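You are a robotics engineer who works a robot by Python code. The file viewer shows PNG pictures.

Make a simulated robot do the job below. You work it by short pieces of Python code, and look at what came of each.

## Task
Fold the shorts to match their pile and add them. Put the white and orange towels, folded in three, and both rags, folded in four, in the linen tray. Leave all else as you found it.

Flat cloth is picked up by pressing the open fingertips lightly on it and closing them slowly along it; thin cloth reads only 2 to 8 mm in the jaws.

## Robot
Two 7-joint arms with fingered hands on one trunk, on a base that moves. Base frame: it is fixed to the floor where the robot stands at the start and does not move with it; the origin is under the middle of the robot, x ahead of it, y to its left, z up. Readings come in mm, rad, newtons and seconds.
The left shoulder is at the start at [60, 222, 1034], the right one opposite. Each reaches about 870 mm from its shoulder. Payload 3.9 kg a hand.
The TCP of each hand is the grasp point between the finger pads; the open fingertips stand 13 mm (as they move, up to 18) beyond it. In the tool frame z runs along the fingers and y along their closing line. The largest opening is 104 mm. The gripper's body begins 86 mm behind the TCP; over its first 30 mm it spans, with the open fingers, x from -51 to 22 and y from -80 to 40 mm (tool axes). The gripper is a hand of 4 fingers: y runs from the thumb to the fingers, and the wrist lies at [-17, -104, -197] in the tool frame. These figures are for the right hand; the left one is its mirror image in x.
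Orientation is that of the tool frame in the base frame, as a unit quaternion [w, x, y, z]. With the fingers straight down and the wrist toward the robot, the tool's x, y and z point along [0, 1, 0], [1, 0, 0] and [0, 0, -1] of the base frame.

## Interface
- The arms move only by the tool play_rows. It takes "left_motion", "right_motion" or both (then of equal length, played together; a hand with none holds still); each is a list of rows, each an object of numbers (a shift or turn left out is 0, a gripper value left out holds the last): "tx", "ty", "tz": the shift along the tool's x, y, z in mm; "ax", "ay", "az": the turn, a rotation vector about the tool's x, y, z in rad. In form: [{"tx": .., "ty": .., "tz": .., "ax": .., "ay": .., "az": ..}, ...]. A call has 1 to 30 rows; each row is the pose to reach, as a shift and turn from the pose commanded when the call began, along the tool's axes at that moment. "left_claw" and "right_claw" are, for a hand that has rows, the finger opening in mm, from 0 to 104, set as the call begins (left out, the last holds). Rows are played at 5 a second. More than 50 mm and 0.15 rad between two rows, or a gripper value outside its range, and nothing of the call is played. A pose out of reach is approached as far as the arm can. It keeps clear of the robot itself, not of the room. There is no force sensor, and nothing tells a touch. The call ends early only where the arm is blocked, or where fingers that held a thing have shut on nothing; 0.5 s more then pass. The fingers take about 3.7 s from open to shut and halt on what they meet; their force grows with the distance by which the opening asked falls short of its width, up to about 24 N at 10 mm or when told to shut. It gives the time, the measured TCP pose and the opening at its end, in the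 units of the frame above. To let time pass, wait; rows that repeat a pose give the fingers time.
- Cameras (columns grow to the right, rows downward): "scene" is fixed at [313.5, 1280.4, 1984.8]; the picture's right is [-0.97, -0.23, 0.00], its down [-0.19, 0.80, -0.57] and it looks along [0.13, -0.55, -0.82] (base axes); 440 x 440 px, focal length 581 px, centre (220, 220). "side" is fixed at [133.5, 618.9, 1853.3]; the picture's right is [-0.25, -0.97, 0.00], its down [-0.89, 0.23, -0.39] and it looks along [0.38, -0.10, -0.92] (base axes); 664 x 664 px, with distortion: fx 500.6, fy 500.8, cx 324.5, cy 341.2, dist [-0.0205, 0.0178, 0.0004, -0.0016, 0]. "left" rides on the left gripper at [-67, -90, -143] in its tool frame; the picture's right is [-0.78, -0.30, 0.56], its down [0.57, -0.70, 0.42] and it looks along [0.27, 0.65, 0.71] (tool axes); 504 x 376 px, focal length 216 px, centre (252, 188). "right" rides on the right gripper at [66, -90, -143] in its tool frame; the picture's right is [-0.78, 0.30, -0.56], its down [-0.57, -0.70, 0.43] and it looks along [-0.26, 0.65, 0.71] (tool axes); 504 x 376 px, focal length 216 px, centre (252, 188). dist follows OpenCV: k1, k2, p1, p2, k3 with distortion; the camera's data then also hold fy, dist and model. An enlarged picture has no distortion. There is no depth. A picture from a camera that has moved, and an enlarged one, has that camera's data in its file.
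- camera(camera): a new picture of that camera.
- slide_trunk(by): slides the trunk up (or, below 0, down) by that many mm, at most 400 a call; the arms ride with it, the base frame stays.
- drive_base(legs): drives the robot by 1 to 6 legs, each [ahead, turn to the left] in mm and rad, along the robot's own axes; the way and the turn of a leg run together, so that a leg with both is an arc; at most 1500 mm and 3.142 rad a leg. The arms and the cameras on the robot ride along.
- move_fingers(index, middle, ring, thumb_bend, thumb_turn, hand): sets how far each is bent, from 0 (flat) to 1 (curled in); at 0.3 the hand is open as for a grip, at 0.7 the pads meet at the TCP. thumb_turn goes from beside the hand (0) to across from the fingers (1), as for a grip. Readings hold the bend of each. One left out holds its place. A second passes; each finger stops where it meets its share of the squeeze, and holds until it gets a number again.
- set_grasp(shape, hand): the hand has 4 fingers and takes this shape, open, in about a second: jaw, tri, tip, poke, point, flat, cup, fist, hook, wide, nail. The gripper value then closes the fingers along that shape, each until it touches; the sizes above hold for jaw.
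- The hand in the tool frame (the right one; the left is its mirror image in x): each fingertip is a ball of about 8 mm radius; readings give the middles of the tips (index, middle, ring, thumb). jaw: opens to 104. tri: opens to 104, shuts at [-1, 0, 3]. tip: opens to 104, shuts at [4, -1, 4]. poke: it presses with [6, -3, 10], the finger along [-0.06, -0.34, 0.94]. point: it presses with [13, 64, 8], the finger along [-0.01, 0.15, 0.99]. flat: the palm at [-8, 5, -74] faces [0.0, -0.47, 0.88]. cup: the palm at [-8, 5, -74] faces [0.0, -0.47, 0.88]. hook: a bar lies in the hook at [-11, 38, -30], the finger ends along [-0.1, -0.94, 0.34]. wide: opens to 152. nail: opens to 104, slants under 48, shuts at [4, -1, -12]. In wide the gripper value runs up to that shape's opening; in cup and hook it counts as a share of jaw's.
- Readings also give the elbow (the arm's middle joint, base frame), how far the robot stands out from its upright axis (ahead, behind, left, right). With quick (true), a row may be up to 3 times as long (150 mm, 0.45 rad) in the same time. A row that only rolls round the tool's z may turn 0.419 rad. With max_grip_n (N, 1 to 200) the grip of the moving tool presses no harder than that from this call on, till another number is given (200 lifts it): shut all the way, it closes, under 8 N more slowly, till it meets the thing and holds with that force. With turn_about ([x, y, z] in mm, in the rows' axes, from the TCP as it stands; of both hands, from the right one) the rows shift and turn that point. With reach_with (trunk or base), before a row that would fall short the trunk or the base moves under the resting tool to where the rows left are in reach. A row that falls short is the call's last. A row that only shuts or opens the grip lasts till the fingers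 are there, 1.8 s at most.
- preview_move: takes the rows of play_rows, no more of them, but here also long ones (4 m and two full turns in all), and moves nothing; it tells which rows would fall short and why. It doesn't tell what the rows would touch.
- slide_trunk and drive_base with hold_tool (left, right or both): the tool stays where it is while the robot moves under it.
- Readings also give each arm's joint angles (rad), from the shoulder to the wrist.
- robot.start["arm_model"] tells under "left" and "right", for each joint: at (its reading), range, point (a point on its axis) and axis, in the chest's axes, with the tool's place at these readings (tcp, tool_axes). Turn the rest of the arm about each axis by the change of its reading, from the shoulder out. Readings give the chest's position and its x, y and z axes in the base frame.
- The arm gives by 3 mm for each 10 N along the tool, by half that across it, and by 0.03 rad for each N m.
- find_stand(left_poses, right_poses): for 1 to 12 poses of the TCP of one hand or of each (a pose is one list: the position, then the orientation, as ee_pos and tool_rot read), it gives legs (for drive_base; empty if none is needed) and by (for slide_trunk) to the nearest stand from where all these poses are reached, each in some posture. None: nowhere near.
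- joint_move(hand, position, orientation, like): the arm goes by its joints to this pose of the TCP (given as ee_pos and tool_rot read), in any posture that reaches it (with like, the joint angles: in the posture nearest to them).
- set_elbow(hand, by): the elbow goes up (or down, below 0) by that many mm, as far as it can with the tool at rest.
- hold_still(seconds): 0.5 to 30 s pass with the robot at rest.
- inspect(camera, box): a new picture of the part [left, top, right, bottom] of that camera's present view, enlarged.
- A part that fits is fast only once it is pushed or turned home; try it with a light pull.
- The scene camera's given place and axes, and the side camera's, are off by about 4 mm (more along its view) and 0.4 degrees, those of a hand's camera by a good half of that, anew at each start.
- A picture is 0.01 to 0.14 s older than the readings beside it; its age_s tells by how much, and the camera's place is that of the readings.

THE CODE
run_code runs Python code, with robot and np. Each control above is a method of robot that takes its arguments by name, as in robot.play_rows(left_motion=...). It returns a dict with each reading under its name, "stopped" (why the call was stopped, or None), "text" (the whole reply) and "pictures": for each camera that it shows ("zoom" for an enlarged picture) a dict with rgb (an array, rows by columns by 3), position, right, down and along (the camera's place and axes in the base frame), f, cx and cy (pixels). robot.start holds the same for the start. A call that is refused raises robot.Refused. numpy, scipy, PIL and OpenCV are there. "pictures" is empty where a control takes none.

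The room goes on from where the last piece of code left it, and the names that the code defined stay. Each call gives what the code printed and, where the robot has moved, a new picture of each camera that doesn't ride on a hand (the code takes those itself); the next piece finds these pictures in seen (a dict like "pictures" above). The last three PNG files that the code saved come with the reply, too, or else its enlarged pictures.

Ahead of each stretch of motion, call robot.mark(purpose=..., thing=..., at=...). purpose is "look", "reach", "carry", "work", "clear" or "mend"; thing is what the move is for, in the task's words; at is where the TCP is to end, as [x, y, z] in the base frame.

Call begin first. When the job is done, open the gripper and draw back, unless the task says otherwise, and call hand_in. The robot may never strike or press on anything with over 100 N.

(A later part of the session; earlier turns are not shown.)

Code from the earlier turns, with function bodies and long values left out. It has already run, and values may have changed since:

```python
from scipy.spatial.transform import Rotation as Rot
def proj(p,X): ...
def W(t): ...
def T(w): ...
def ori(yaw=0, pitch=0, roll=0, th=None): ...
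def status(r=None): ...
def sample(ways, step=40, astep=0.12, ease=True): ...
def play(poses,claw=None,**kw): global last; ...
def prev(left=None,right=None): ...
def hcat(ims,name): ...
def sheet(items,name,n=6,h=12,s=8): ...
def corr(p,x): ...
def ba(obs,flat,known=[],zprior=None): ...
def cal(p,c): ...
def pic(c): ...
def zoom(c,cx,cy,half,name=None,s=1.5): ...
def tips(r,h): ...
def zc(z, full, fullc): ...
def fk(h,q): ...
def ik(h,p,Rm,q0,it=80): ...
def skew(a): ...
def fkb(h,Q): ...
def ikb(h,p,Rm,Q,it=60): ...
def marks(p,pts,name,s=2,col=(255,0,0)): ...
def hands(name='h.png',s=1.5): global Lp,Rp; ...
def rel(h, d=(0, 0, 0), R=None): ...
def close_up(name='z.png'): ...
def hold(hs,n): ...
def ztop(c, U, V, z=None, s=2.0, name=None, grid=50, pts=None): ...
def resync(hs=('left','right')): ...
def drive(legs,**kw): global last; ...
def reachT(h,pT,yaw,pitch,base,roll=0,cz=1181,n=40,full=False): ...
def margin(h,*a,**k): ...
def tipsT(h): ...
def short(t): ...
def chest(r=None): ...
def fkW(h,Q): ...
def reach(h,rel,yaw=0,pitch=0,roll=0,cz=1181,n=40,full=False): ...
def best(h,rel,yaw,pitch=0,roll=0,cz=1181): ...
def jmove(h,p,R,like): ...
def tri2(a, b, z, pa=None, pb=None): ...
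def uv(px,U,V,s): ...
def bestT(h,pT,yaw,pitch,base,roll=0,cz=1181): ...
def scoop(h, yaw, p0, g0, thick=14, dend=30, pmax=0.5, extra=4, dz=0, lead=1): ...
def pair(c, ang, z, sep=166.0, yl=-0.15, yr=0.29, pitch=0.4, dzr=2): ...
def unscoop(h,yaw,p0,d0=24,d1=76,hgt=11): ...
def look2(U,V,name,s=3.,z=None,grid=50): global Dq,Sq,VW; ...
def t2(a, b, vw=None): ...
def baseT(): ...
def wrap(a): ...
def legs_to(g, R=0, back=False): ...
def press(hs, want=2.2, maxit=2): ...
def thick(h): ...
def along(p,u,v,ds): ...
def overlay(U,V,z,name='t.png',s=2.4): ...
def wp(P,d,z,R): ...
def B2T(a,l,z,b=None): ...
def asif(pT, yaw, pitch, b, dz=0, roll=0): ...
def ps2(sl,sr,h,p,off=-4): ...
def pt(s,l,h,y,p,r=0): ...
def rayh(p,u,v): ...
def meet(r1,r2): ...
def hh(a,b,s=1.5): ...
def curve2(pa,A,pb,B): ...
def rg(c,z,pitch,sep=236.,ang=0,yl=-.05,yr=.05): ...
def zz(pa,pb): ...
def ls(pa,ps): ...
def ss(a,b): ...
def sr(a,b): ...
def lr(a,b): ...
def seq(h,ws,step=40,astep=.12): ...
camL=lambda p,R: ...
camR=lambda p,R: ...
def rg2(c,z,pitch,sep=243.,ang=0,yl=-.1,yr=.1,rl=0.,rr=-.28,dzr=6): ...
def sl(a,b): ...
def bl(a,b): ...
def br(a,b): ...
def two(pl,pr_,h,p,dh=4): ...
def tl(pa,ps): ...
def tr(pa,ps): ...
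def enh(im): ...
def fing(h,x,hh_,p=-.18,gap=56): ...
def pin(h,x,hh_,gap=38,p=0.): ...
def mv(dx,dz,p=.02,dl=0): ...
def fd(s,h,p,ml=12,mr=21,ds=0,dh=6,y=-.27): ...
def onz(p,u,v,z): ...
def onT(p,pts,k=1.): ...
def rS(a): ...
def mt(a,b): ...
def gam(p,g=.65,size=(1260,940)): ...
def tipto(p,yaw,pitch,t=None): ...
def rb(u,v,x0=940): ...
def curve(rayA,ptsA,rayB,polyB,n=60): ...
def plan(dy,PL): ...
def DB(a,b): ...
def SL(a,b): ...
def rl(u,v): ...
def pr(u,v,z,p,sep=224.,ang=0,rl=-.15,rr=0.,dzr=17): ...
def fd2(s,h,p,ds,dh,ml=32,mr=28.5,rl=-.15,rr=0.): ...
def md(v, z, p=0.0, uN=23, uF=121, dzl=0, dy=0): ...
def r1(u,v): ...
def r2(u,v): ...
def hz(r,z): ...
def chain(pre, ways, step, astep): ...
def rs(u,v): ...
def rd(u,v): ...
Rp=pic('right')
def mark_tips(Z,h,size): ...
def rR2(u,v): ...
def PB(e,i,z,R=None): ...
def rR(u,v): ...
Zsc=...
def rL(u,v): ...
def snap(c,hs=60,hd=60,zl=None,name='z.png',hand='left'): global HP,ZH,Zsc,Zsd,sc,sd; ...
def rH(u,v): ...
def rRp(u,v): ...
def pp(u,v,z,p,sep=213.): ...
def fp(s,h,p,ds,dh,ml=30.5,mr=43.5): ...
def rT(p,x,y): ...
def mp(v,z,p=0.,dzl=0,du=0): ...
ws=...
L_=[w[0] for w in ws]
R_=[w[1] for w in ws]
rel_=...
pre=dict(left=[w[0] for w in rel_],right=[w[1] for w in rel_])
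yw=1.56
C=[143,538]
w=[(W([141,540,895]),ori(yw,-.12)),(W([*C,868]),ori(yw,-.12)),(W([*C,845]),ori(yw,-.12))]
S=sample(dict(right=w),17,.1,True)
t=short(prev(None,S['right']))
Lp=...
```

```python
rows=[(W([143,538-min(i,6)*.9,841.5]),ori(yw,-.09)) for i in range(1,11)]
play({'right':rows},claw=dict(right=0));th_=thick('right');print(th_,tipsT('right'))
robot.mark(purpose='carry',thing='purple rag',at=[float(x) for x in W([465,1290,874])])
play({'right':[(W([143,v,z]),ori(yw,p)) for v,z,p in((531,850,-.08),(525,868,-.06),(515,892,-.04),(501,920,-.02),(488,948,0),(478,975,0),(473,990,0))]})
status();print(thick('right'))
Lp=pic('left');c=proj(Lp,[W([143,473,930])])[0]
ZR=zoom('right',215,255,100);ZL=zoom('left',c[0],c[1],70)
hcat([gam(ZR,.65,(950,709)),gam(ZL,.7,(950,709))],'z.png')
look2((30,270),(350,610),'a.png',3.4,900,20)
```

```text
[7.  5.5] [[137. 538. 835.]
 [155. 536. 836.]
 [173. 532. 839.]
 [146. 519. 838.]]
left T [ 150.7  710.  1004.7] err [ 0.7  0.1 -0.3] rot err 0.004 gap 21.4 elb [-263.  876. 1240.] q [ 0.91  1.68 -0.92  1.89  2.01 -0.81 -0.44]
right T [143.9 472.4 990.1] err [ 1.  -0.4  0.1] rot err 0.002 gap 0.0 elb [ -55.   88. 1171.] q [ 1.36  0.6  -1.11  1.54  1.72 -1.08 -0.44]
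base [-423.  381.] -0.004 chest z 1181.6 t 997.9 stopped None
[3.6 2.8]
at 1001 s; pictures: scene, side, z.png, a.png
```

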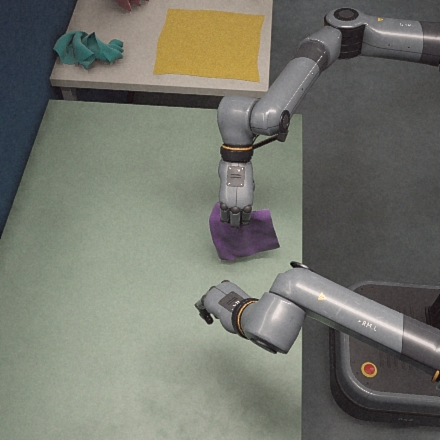

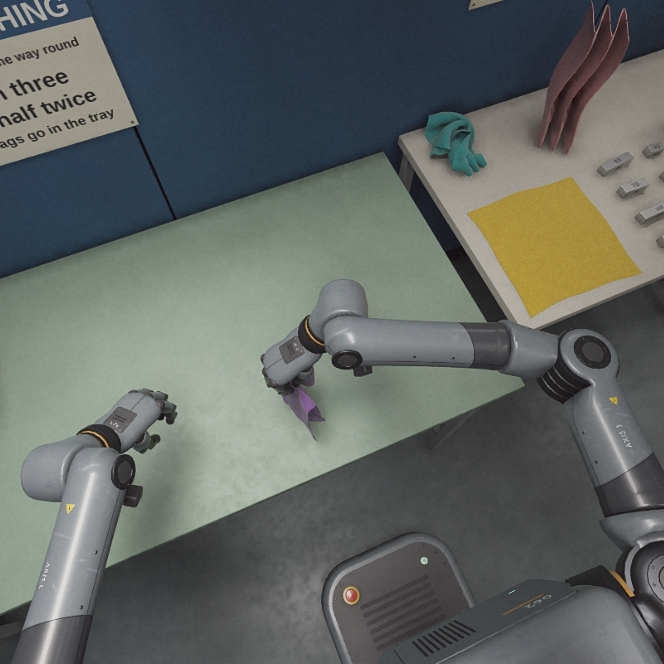

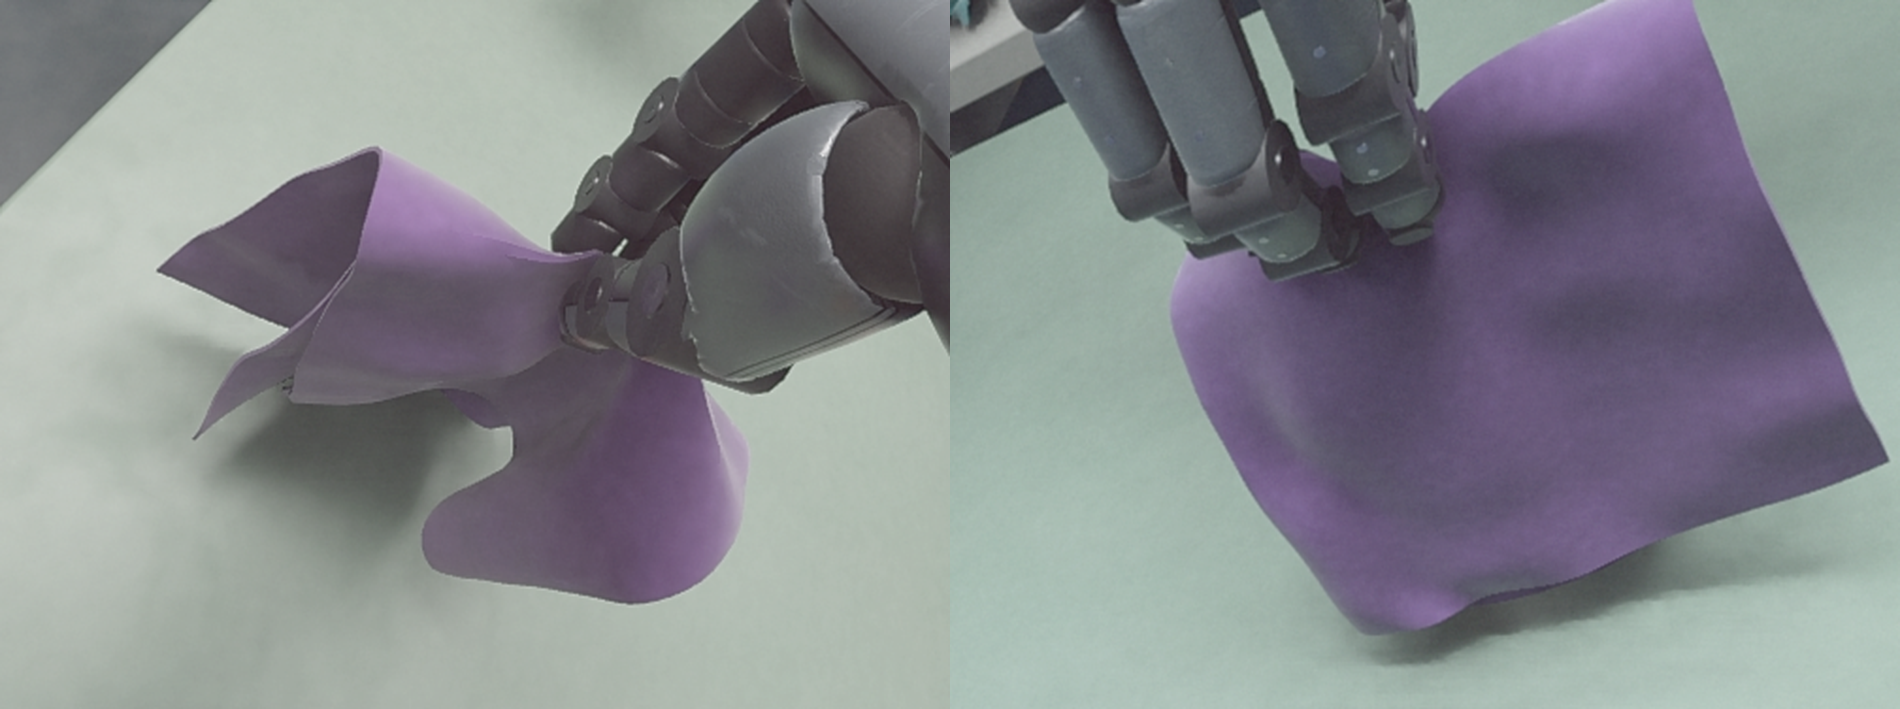

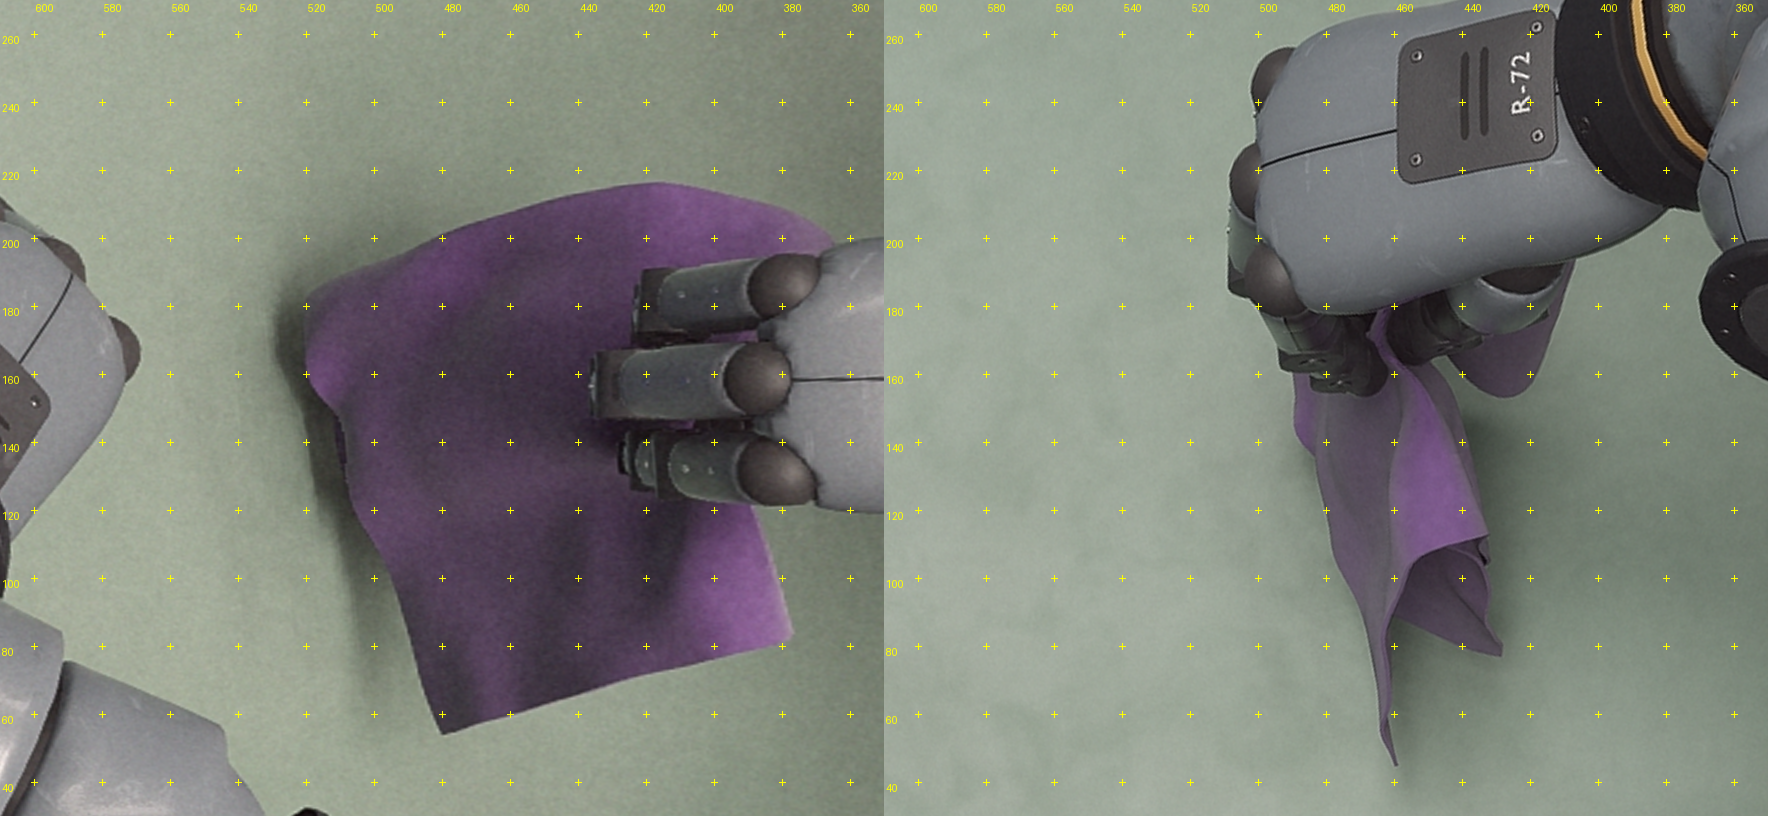

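```python
U_,V_,s_,z_,w_,pa,pb=VW
def rZ(u,v): return rayh(ZR,u*504/950,v*376/709)
print('+V outer',mt(rZ(158,271),rT(pb,1396-w_,765)),mt(rT(pa,442,735),rT(pb,1396-w_,765)))
print('inner',mt(rZ(194,438),rT(pb,1502-w_,656)))
print('-V',mt(rZ(292,400),rT(pb,1490-w_,565)))
print('tube',mt(rZ(432,568),rT(pb,1505-w_,397)))
sd=cal(pic('side'),'side');c=proj(sd,[W([85,450,900])])[0];Za=zoom('side',c[0],c[1],22);Zb=zoom('right',165,245,45);hcat([gam(Za,.6,(800,800)),gam(Zb,.55,(1072,800))],'z.png')
```

```text
+V outer (array([ 56., 460., 866.]), np.float64(9.7)) (array([ 52., 457., 864.]), np.float64(0.9))
inner (array([ 93., 426., 852.]), np.float64(11.0))
-V (array([104., 435., 915.]), np.float64(8.9))
tube (array([167., 423., 883.]), np.float64(16.4))
at 1001 s; pictures: z.png
```

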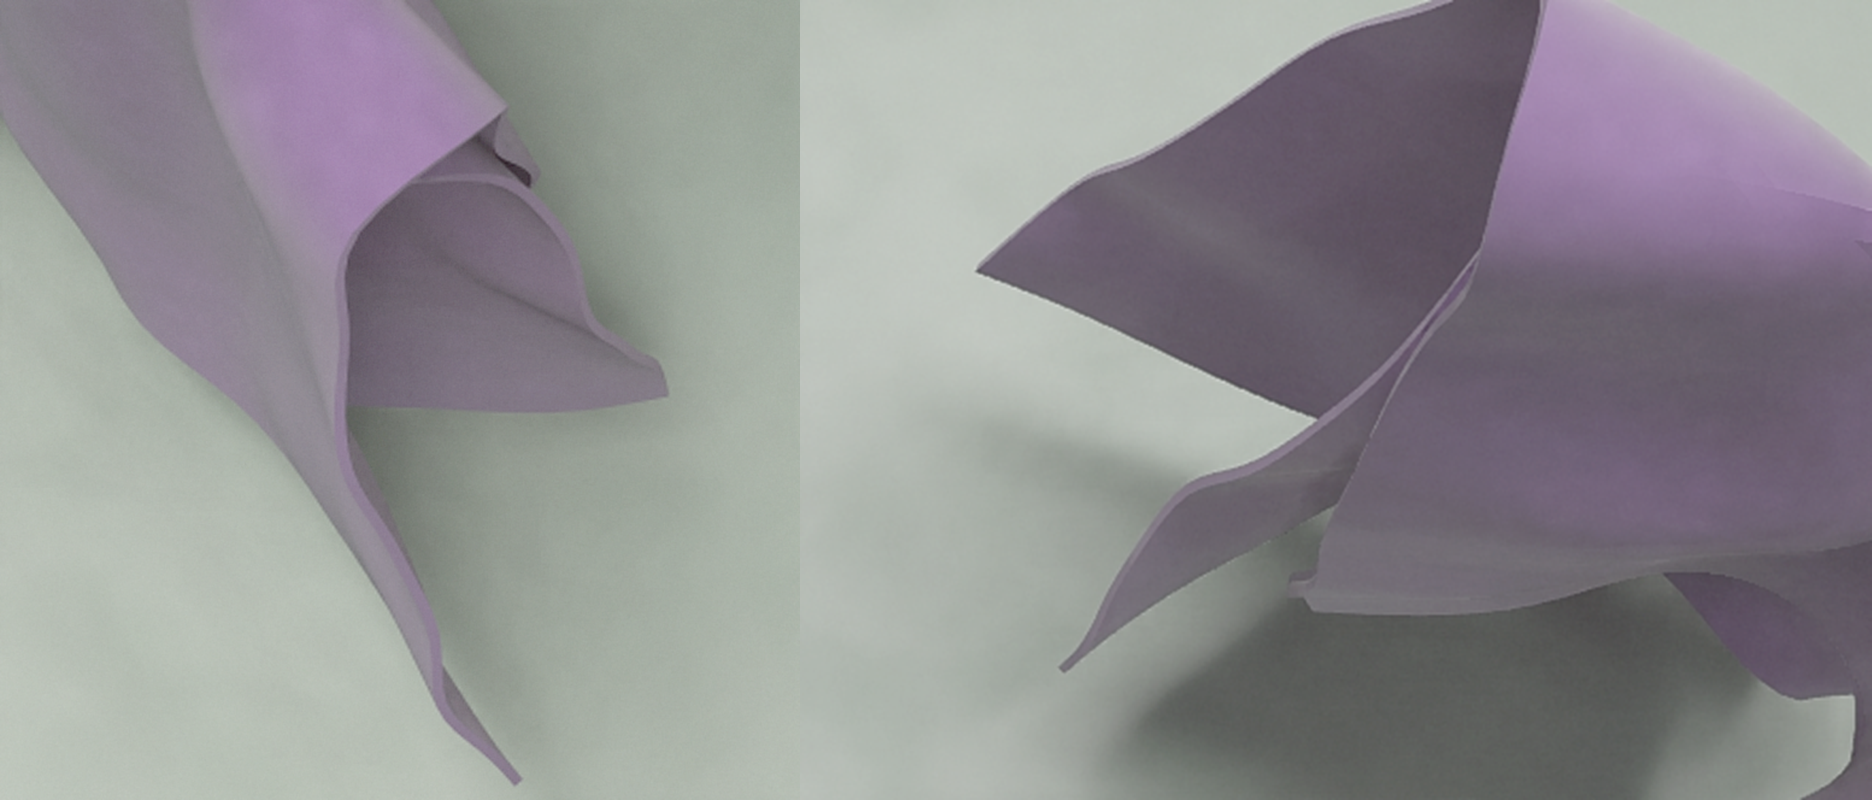

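```python
Za=cal(Za,'side')
def ra(u,v): return rayh(Za,u*664/800,v*664/800)
def rb(u,v): return rayh(Zb,(u-800)*504/1072,v*376/800)
sc=cal(pic('scene'),'scene');c=proj(sc,[W([52,457,864])])[0];Zc=cal(zoom('scene',c[0],c[1],15),'scene');gam(Zc,.7).save('z2.png')
Pt=meet(rT(pa,442,735),ra(518,783));print(T(Pt[0]),Pt[1])
o,d=rb(977,271);d2=Pt[0]-o;d2/=np.linalg.norm(d2);ax=np.cross(d,d2);Rc=Rot.from_rotvec(ax);print(np.degrees(np.linalg.norm(ax)))
def rb2(u,v):
    o,d=rb(u,v);return o,Rc.apply(d)
print('inner +V',mt(ra(668,395),rb2(1062,670)))
for pa_ in((538,175),(530,186),(497,150),(505,108)):
    print(pa_,[mt(ra(*pa_),rb2(*q)) for q in((1310,610),(1292,590))])
print(T(o))
```

```text
[ 51.47486894 457.02203362 863.54900724] 0.6109088781991343
1.924298825879408
inner +V (array([ 87., 424., 854.]), np.float64(0.4))
(538, 175) [(array([104., 432., 903.]), np.float64(0.1)), (array([101., 432., 909.]), np.float64(2.1))]
(530, 186) [(array([104., 433., 899.]), np.float64(0.1)), (array([102., 433., 905.]), np.float64(2.0))]
(497, 150) [(array([106., 434., 900.]), np.float64(5.1)), (array([104., 434., 907.]), np.float64(7.2))]
(505, 108) [(array([106., 432., 912.]), np.float64(7.5)), (array([104., 432., 919.]), np.float64(9.5))]
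[  76.40240154  383.54581609 1133.8       ]
at 1001 s; pictures: z2.png
```

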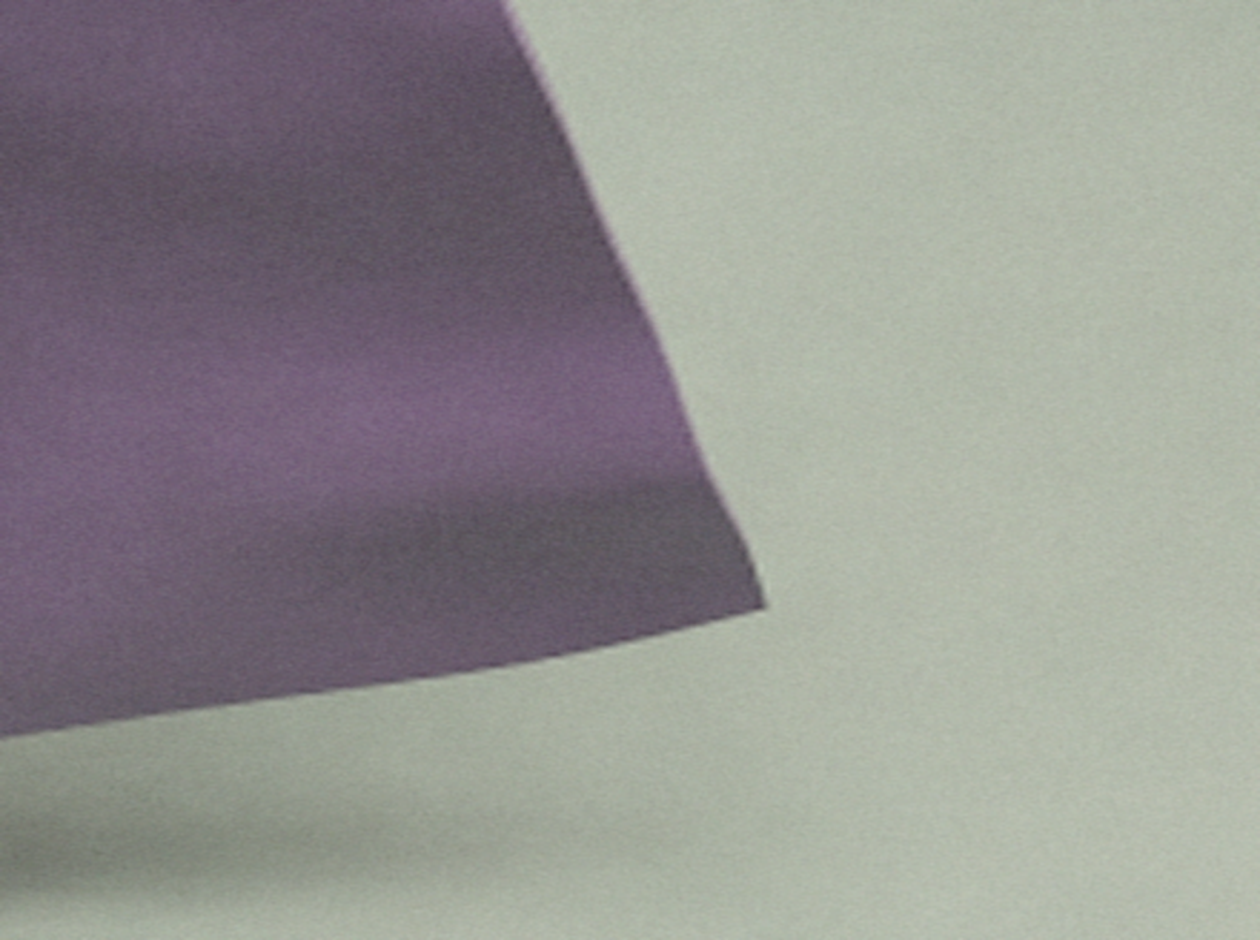

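```python
def rZ2(u,v):
    o,d=rZ(u,v);return o,Rc.apply(d)
def rZL(u,v): return rayh(ZL,(u-950)*504/950,v*376/709)
Pp=(tipsT('right')[0]+tipsT('right')[1]+2*tipsT('right')[3])/4;print('pinch',Pp)
for nme,r_ in(('-V tube',meet(rZ2(428,560),rT(pb,1503-w_,397))),('+V low',meet(rT(pa,305,335),rZL(1375,632))),('+V outer L',meet(rT(pa,442,735),rZL(1888,460))),('+V mid',meet(rT(pa,338,415),rZL(1470,603))),('apex',meet(rT(pa,793,633),rZ2(378,148)))):
    print(nme,T(r_[0]).round(0),round(r_[1],1),round(np.linalg.norm(T(r_[0])-Pp)))
Za2=zoom('right',235,290,60);gam(Za2,.55,(1260,940)).save('z.png')
```

```text
pinch [145.75 470.5  985.5 ]
-V tube [173. 422. 849.] 8.7 147
+V low [175. 495. 847.] 10.8 144
+V outer L [ 51. 437. 829.] 5.0 186
+V mid [151. 478. 837.] 10.2 149
apex [  85.  454. 1007.] 6.9 66
at 1001 s; pictures: z.png
```

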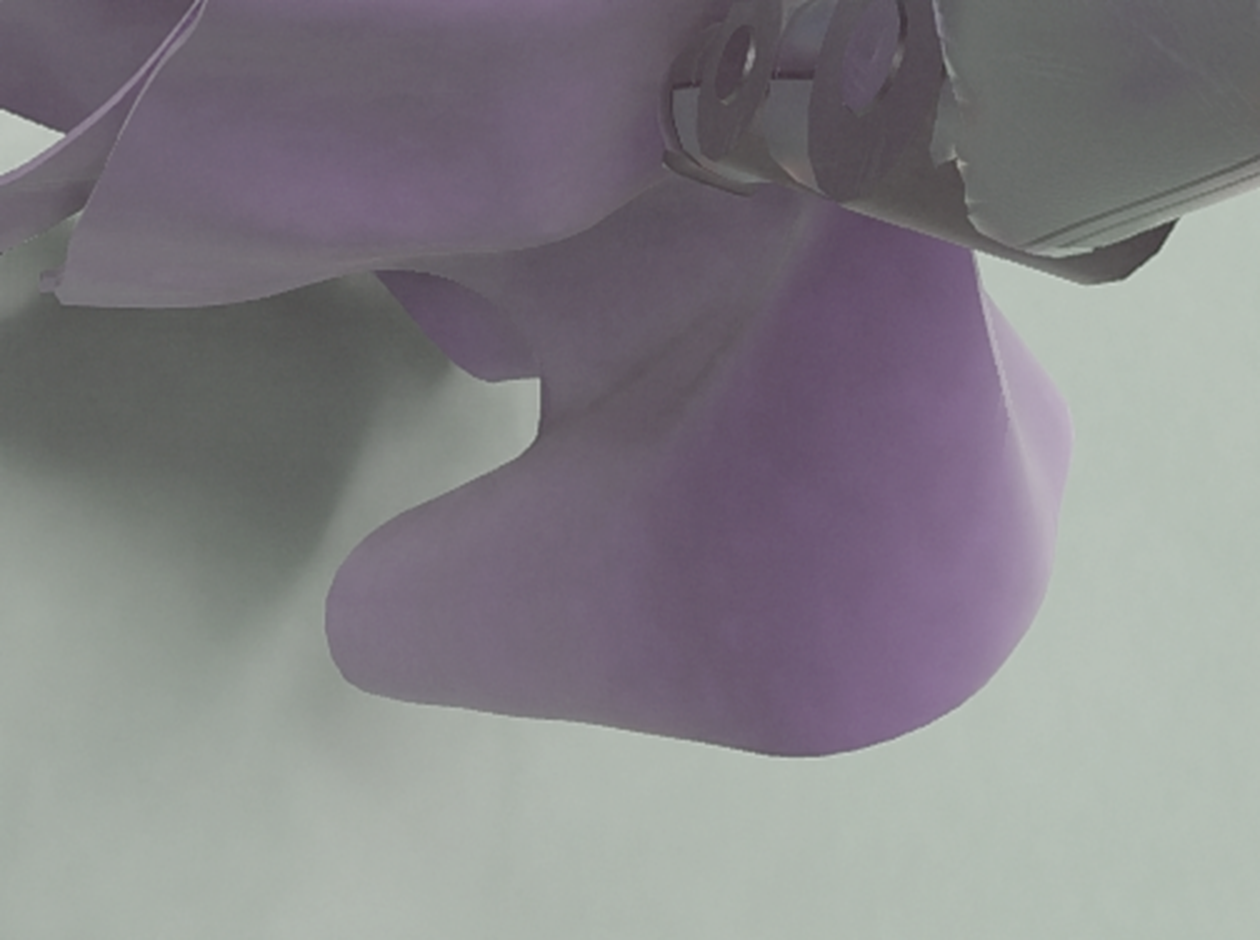

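```python
b=baseT()
Rw=[(W([125,380,1065]),ori(.95,.03)),(W(B2T(520,-130,1110)),ori(b[2],.05))]
Lw=[(W([105,680,1003]),ori(-.5,.03)),(W(B2T(480,230,1000)),ori(-.15,0))]
S=sample(dict(left=Lw,right=Rw),36,.125,True);t=short(prev(S['left'],S['right']));print(t,len(S['left']))
if t.startswith('every'):
    play(S);status();print(thick('right'),tipsT('right'))
    snap([97,270,1050],38,40);hands('h.png',1.9)
```

```text
every row is in reach 14
left T [ 58.4 608.5 999.5] err [ 0.8 -0.1 -0.5] rot err 0.005 gap 21.4 elb [-294.  887. 1212.] q [ 0.35  1.67 -0.43  2.51  1.   -1.05  1.05]
right T [  96.6  248.7 1110.1] err [0.4 0.3 0.1] rot err 0.004 gap 0.0 elb [-180.  -77. 1257.] q [ 1.39  1.39 -1.08  2.39  1.16 -1.4   1.38]
base [-423.  381.] -0.004 chest z 1181.9 t 1004.1 stopped None
[4.8 4. ] [[ 103.  256. 1106.]
 [ 104.  238. 1104.]
 [  97.  220. 1108.]
 [  88.  245. 1105.]]
at 1005 s; pictures: scene, side, z.png, h.png
```

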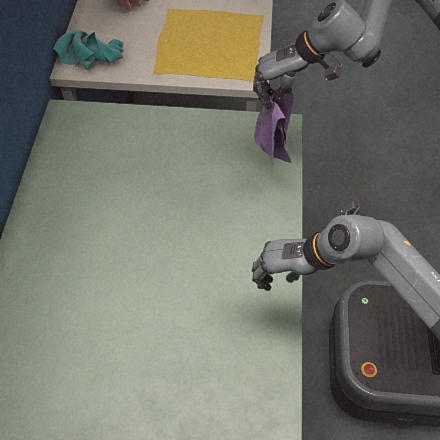

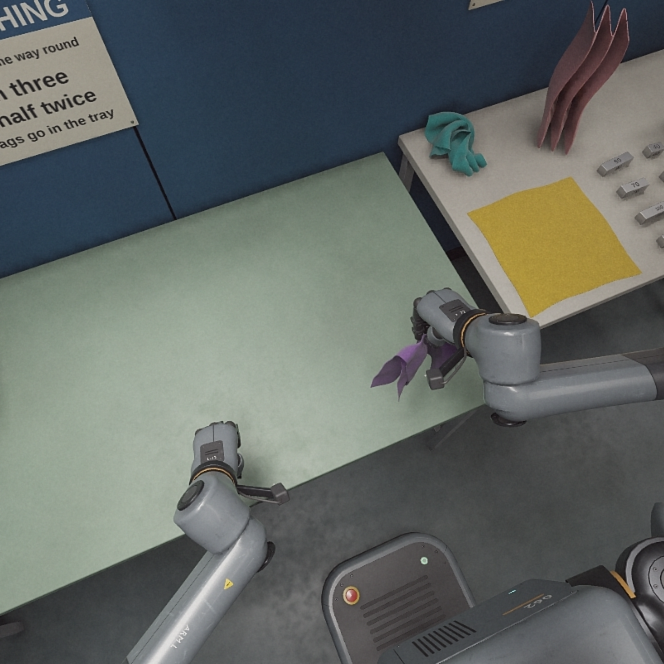

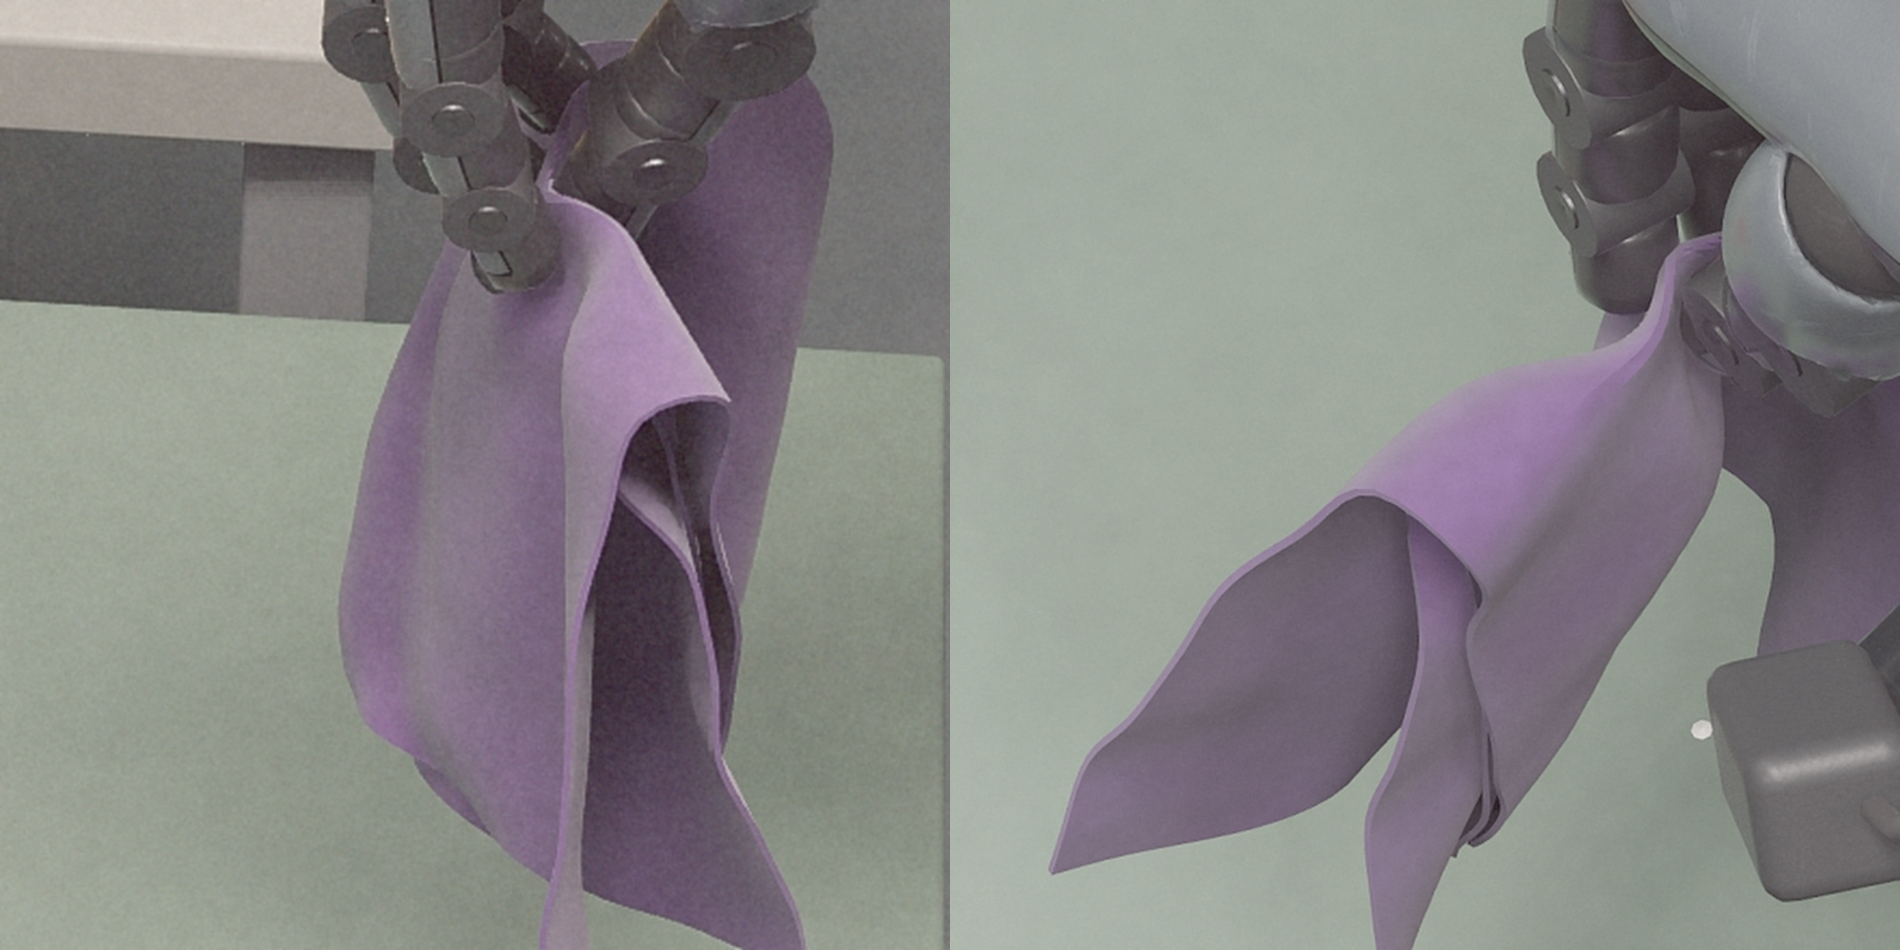

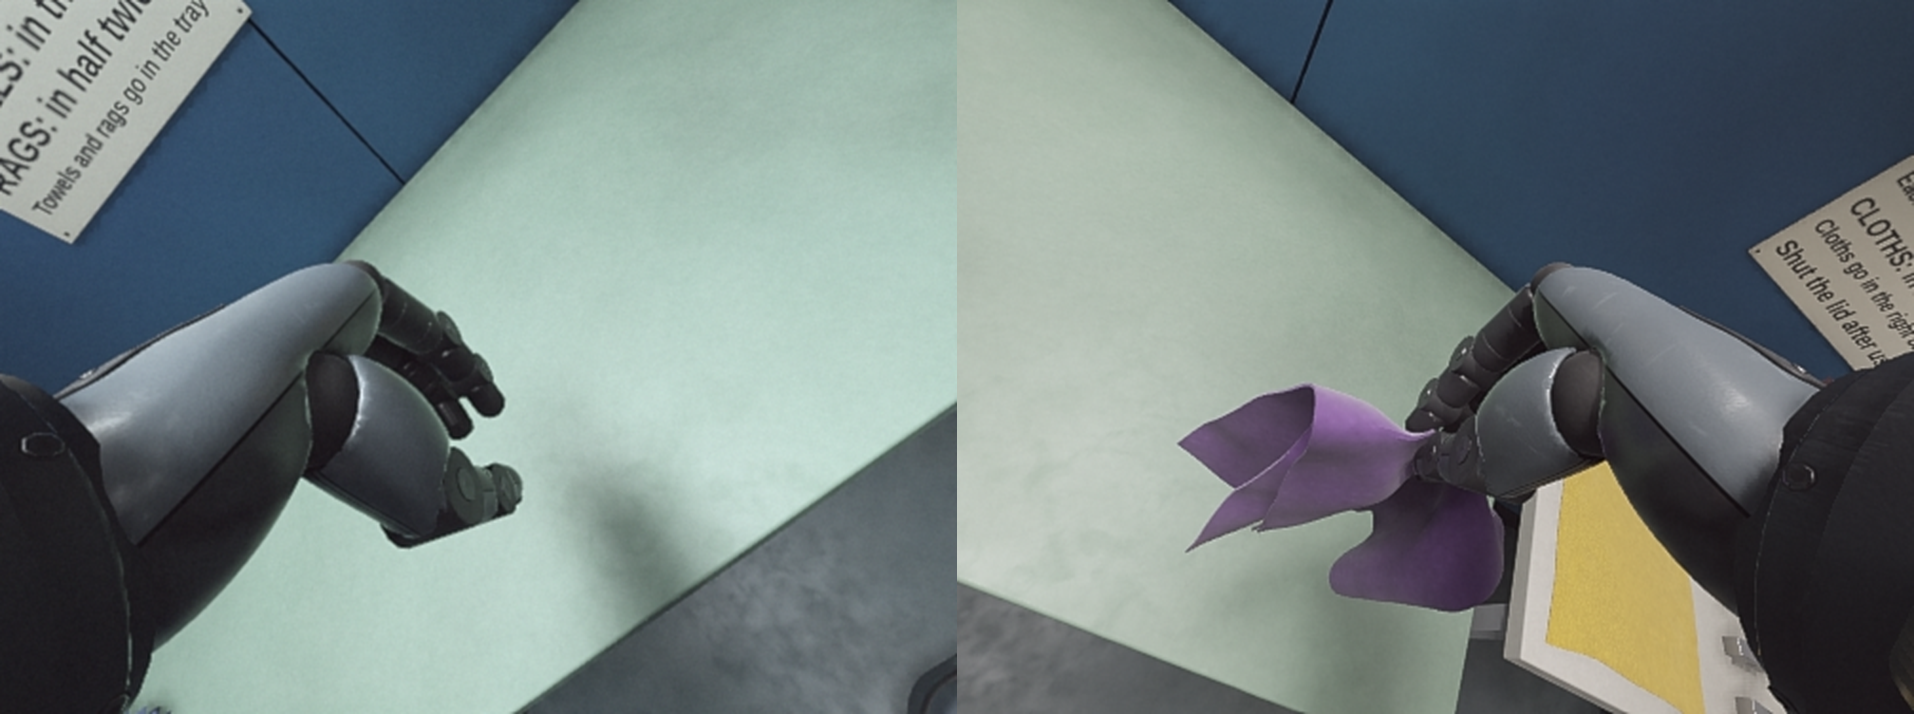

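```python
snap([75,295,1030],30,30)
```

```text
at 1005 s; pictures: z.png
```

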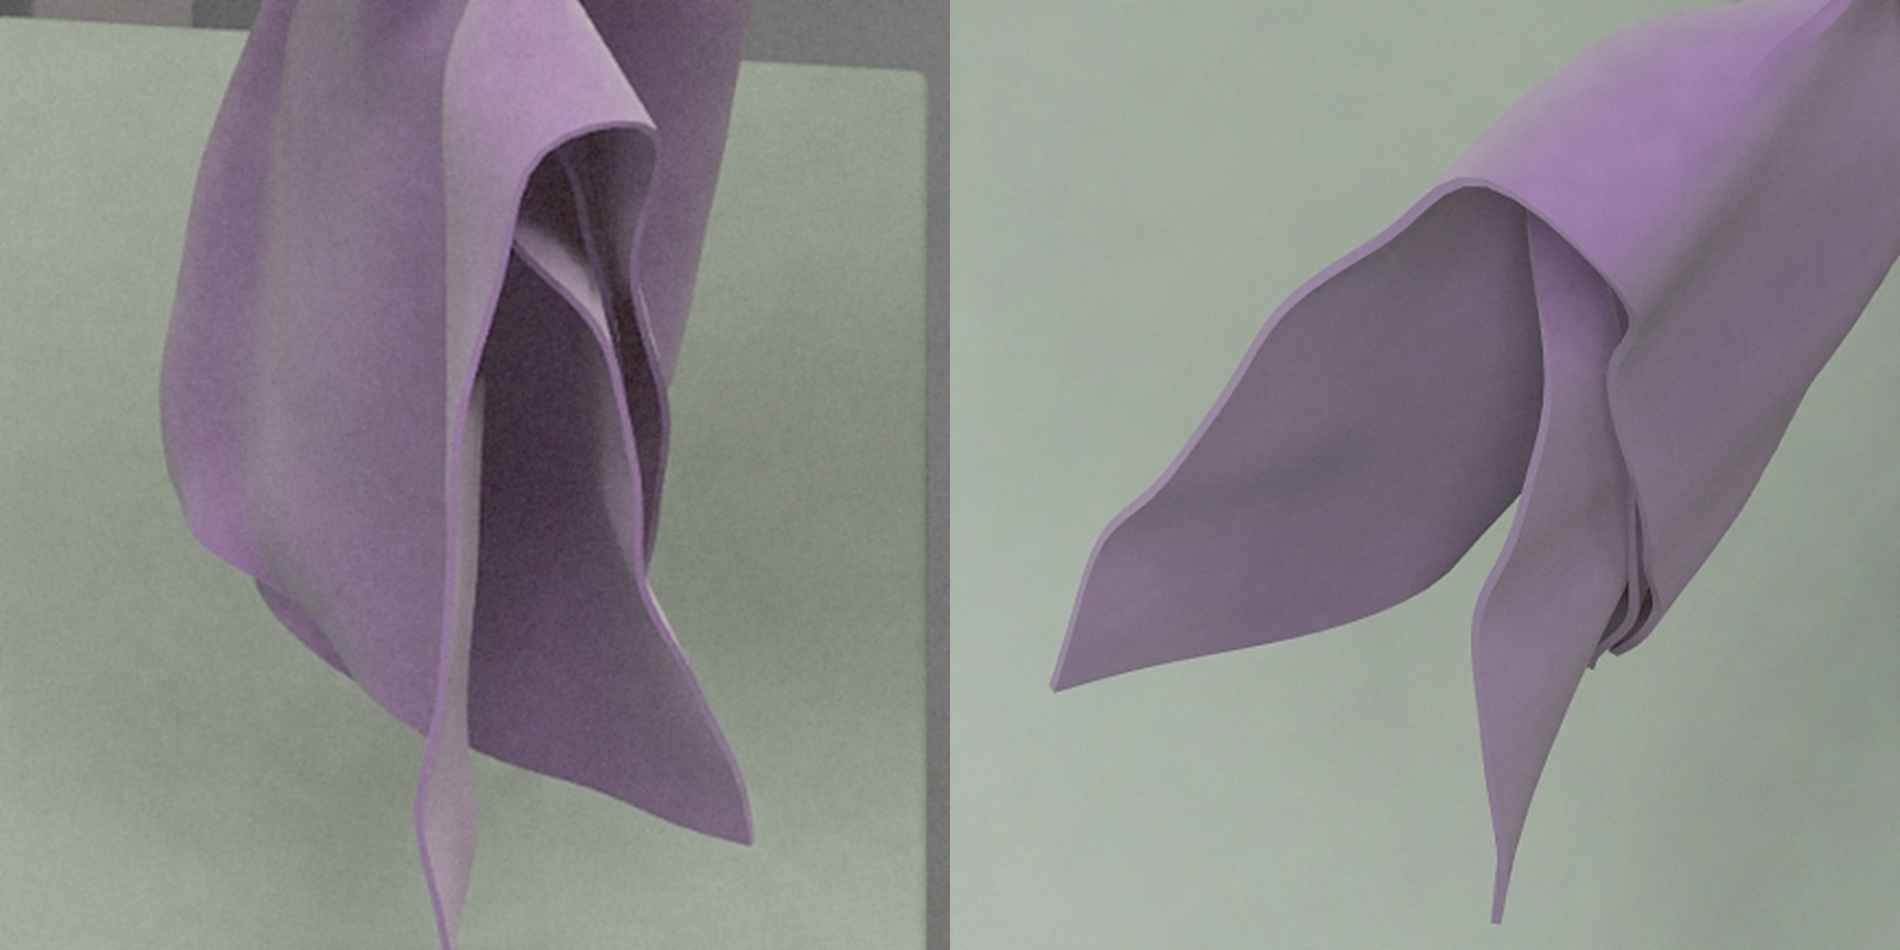

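```python
Pp=np.array([95,246,1105.])
for nme,a_,b_ in(('bottom outer',(450,960),(1054,690)),('bottom inner',(753,845),(1497,922))):
    r_=meet(rs(*a_),rd(*b_));print(nme,T(r_[0]).round(0),round(r_[1],1),round(np.linalg.norm(T(r_[0])-Pp)))
print('top outer');curve(rs,[(657,130),(640,220),(635,290),(650,345),(666,400),(662,490),(648,560)],rd,[(1560,235),(1610,280),(1628,315),(1612,370),(1612,410),(1625,450),(1645,520),(1657,605),(1640,640),(1612,652)],200)
print('bottom outer');curve(rs,[(610,123),(545,152),(518,200),(500,290),(465,400),(450,520),(440,700),(420,810)],rd,[(1610,280),(1560,235),(1500,188),(1465,180),(1440,190),(1390,235),(1310,280),(1270,325),(1220,400),(1160,485),(1105,535),(1054,690)],200)
for z in(1030,1015,1000,985,970):
    q=W(hz(rd(1612,652),z));print(z,T(q),(proj(Zsc,[q])[0]*950/440).round(0),round(np.linalg.norm(T(q)-Pp)))
```

```text
bottom outer [ 81. 339. 991.] 1.7 148
bottom inner [ 39. 301. 976.] 0.4 151
top outer
(657, 130) [  65.  295. 1111.] 0.0
(640, 220) [  65.  292. 1091.] 0.0
(635, 290) [  65.  290. 1076.] 0.0
(650, 345) [  62.  288. 1063.] 0.0
(666, 400) [  58.  285. 1049.] 0.0
(662, 490) [  57.  280. 1026.] 0.0
(648, 560) [  57.  278. 1009.] 0.0
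bottom outer
(610, 123) [  72.  299. 1116.] 0.0
(545, 152) [  80.  308. 1119.] 0.0
(518, 200) [  82.  296. 1098.] 0.0
(500, 290) [  84.  311. 1097.] 0.0
(465, 400) [  87.  316. 1080.] 0.0
(450, 520) [  88.  320. 1061.] 0.1
(440, 700) [  87.  327. 1033.] 0.0
(420, 810) [  88.  332. 1015.] 0.1
1030 [  51.  289. 1030.] [705. 522.] 97
1015 [  54.  285. 1015.] [674. 571.] 106
1000 [  57.  281. 1000.] [643. 620.] 117
985 [ 61. 277. 985.] [606. 667.] 129
970 [ 64. 272. 970.] [577. 708.] 141
at 1005 s; pictures: none, as the robot has not moved
```

```python
y0=0.
wp=[([240,285,1030],.05),([290,300,975],.05),([272,308,956],.1),([236,324,944],.18),([198,340,926],.28),([162,349,902],.37),([131,352,874],.43),([112,352,858],.45)]
FW=[(W(p),ori(y0,q)) for p,q in wp]
S=chain(dict(right=sample(dict(right=FW[:2]),36,.1,False)['right']),dict(right=FW[2:5]),22,.1)
t=short(prev(None,S['right']+FW[5:]));print(t,len(S['right']))
if t.startswith('every'):
    robot.mark(purpose='mend',thing='purple rag',at=[float(x) for x in FW[-1][0]])
    play(S);status();print(thick('right'));hands('h.png',1.9);snap([240,335,860],42,48)
```

```text
every row is in reach 13
left T [ 58.5 608.6 999.7] err [ 0.9  0.  -0.3] rot err 0.002 gap 21.4 elb [-294.  887. 1211.] q [ 0.36  1.68 -0.42  2.51  1.02 -1.05  1.05]
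right T [198.5 339.5 925.4] err [ 0.5 -0.4 -0.6] rot err 0.004 gap 0.0 elb [ -96.    7. 1134.] q [ 1.17  0.86 -1.45  1.94  0.32 -1.23  1.65]
base [-423.  381.] -0.004 chest z 1178.8 t 1008.2 stopped None
[4.  2.9]
at 1008 s; pictures: scene, side, h.png, z.png
```

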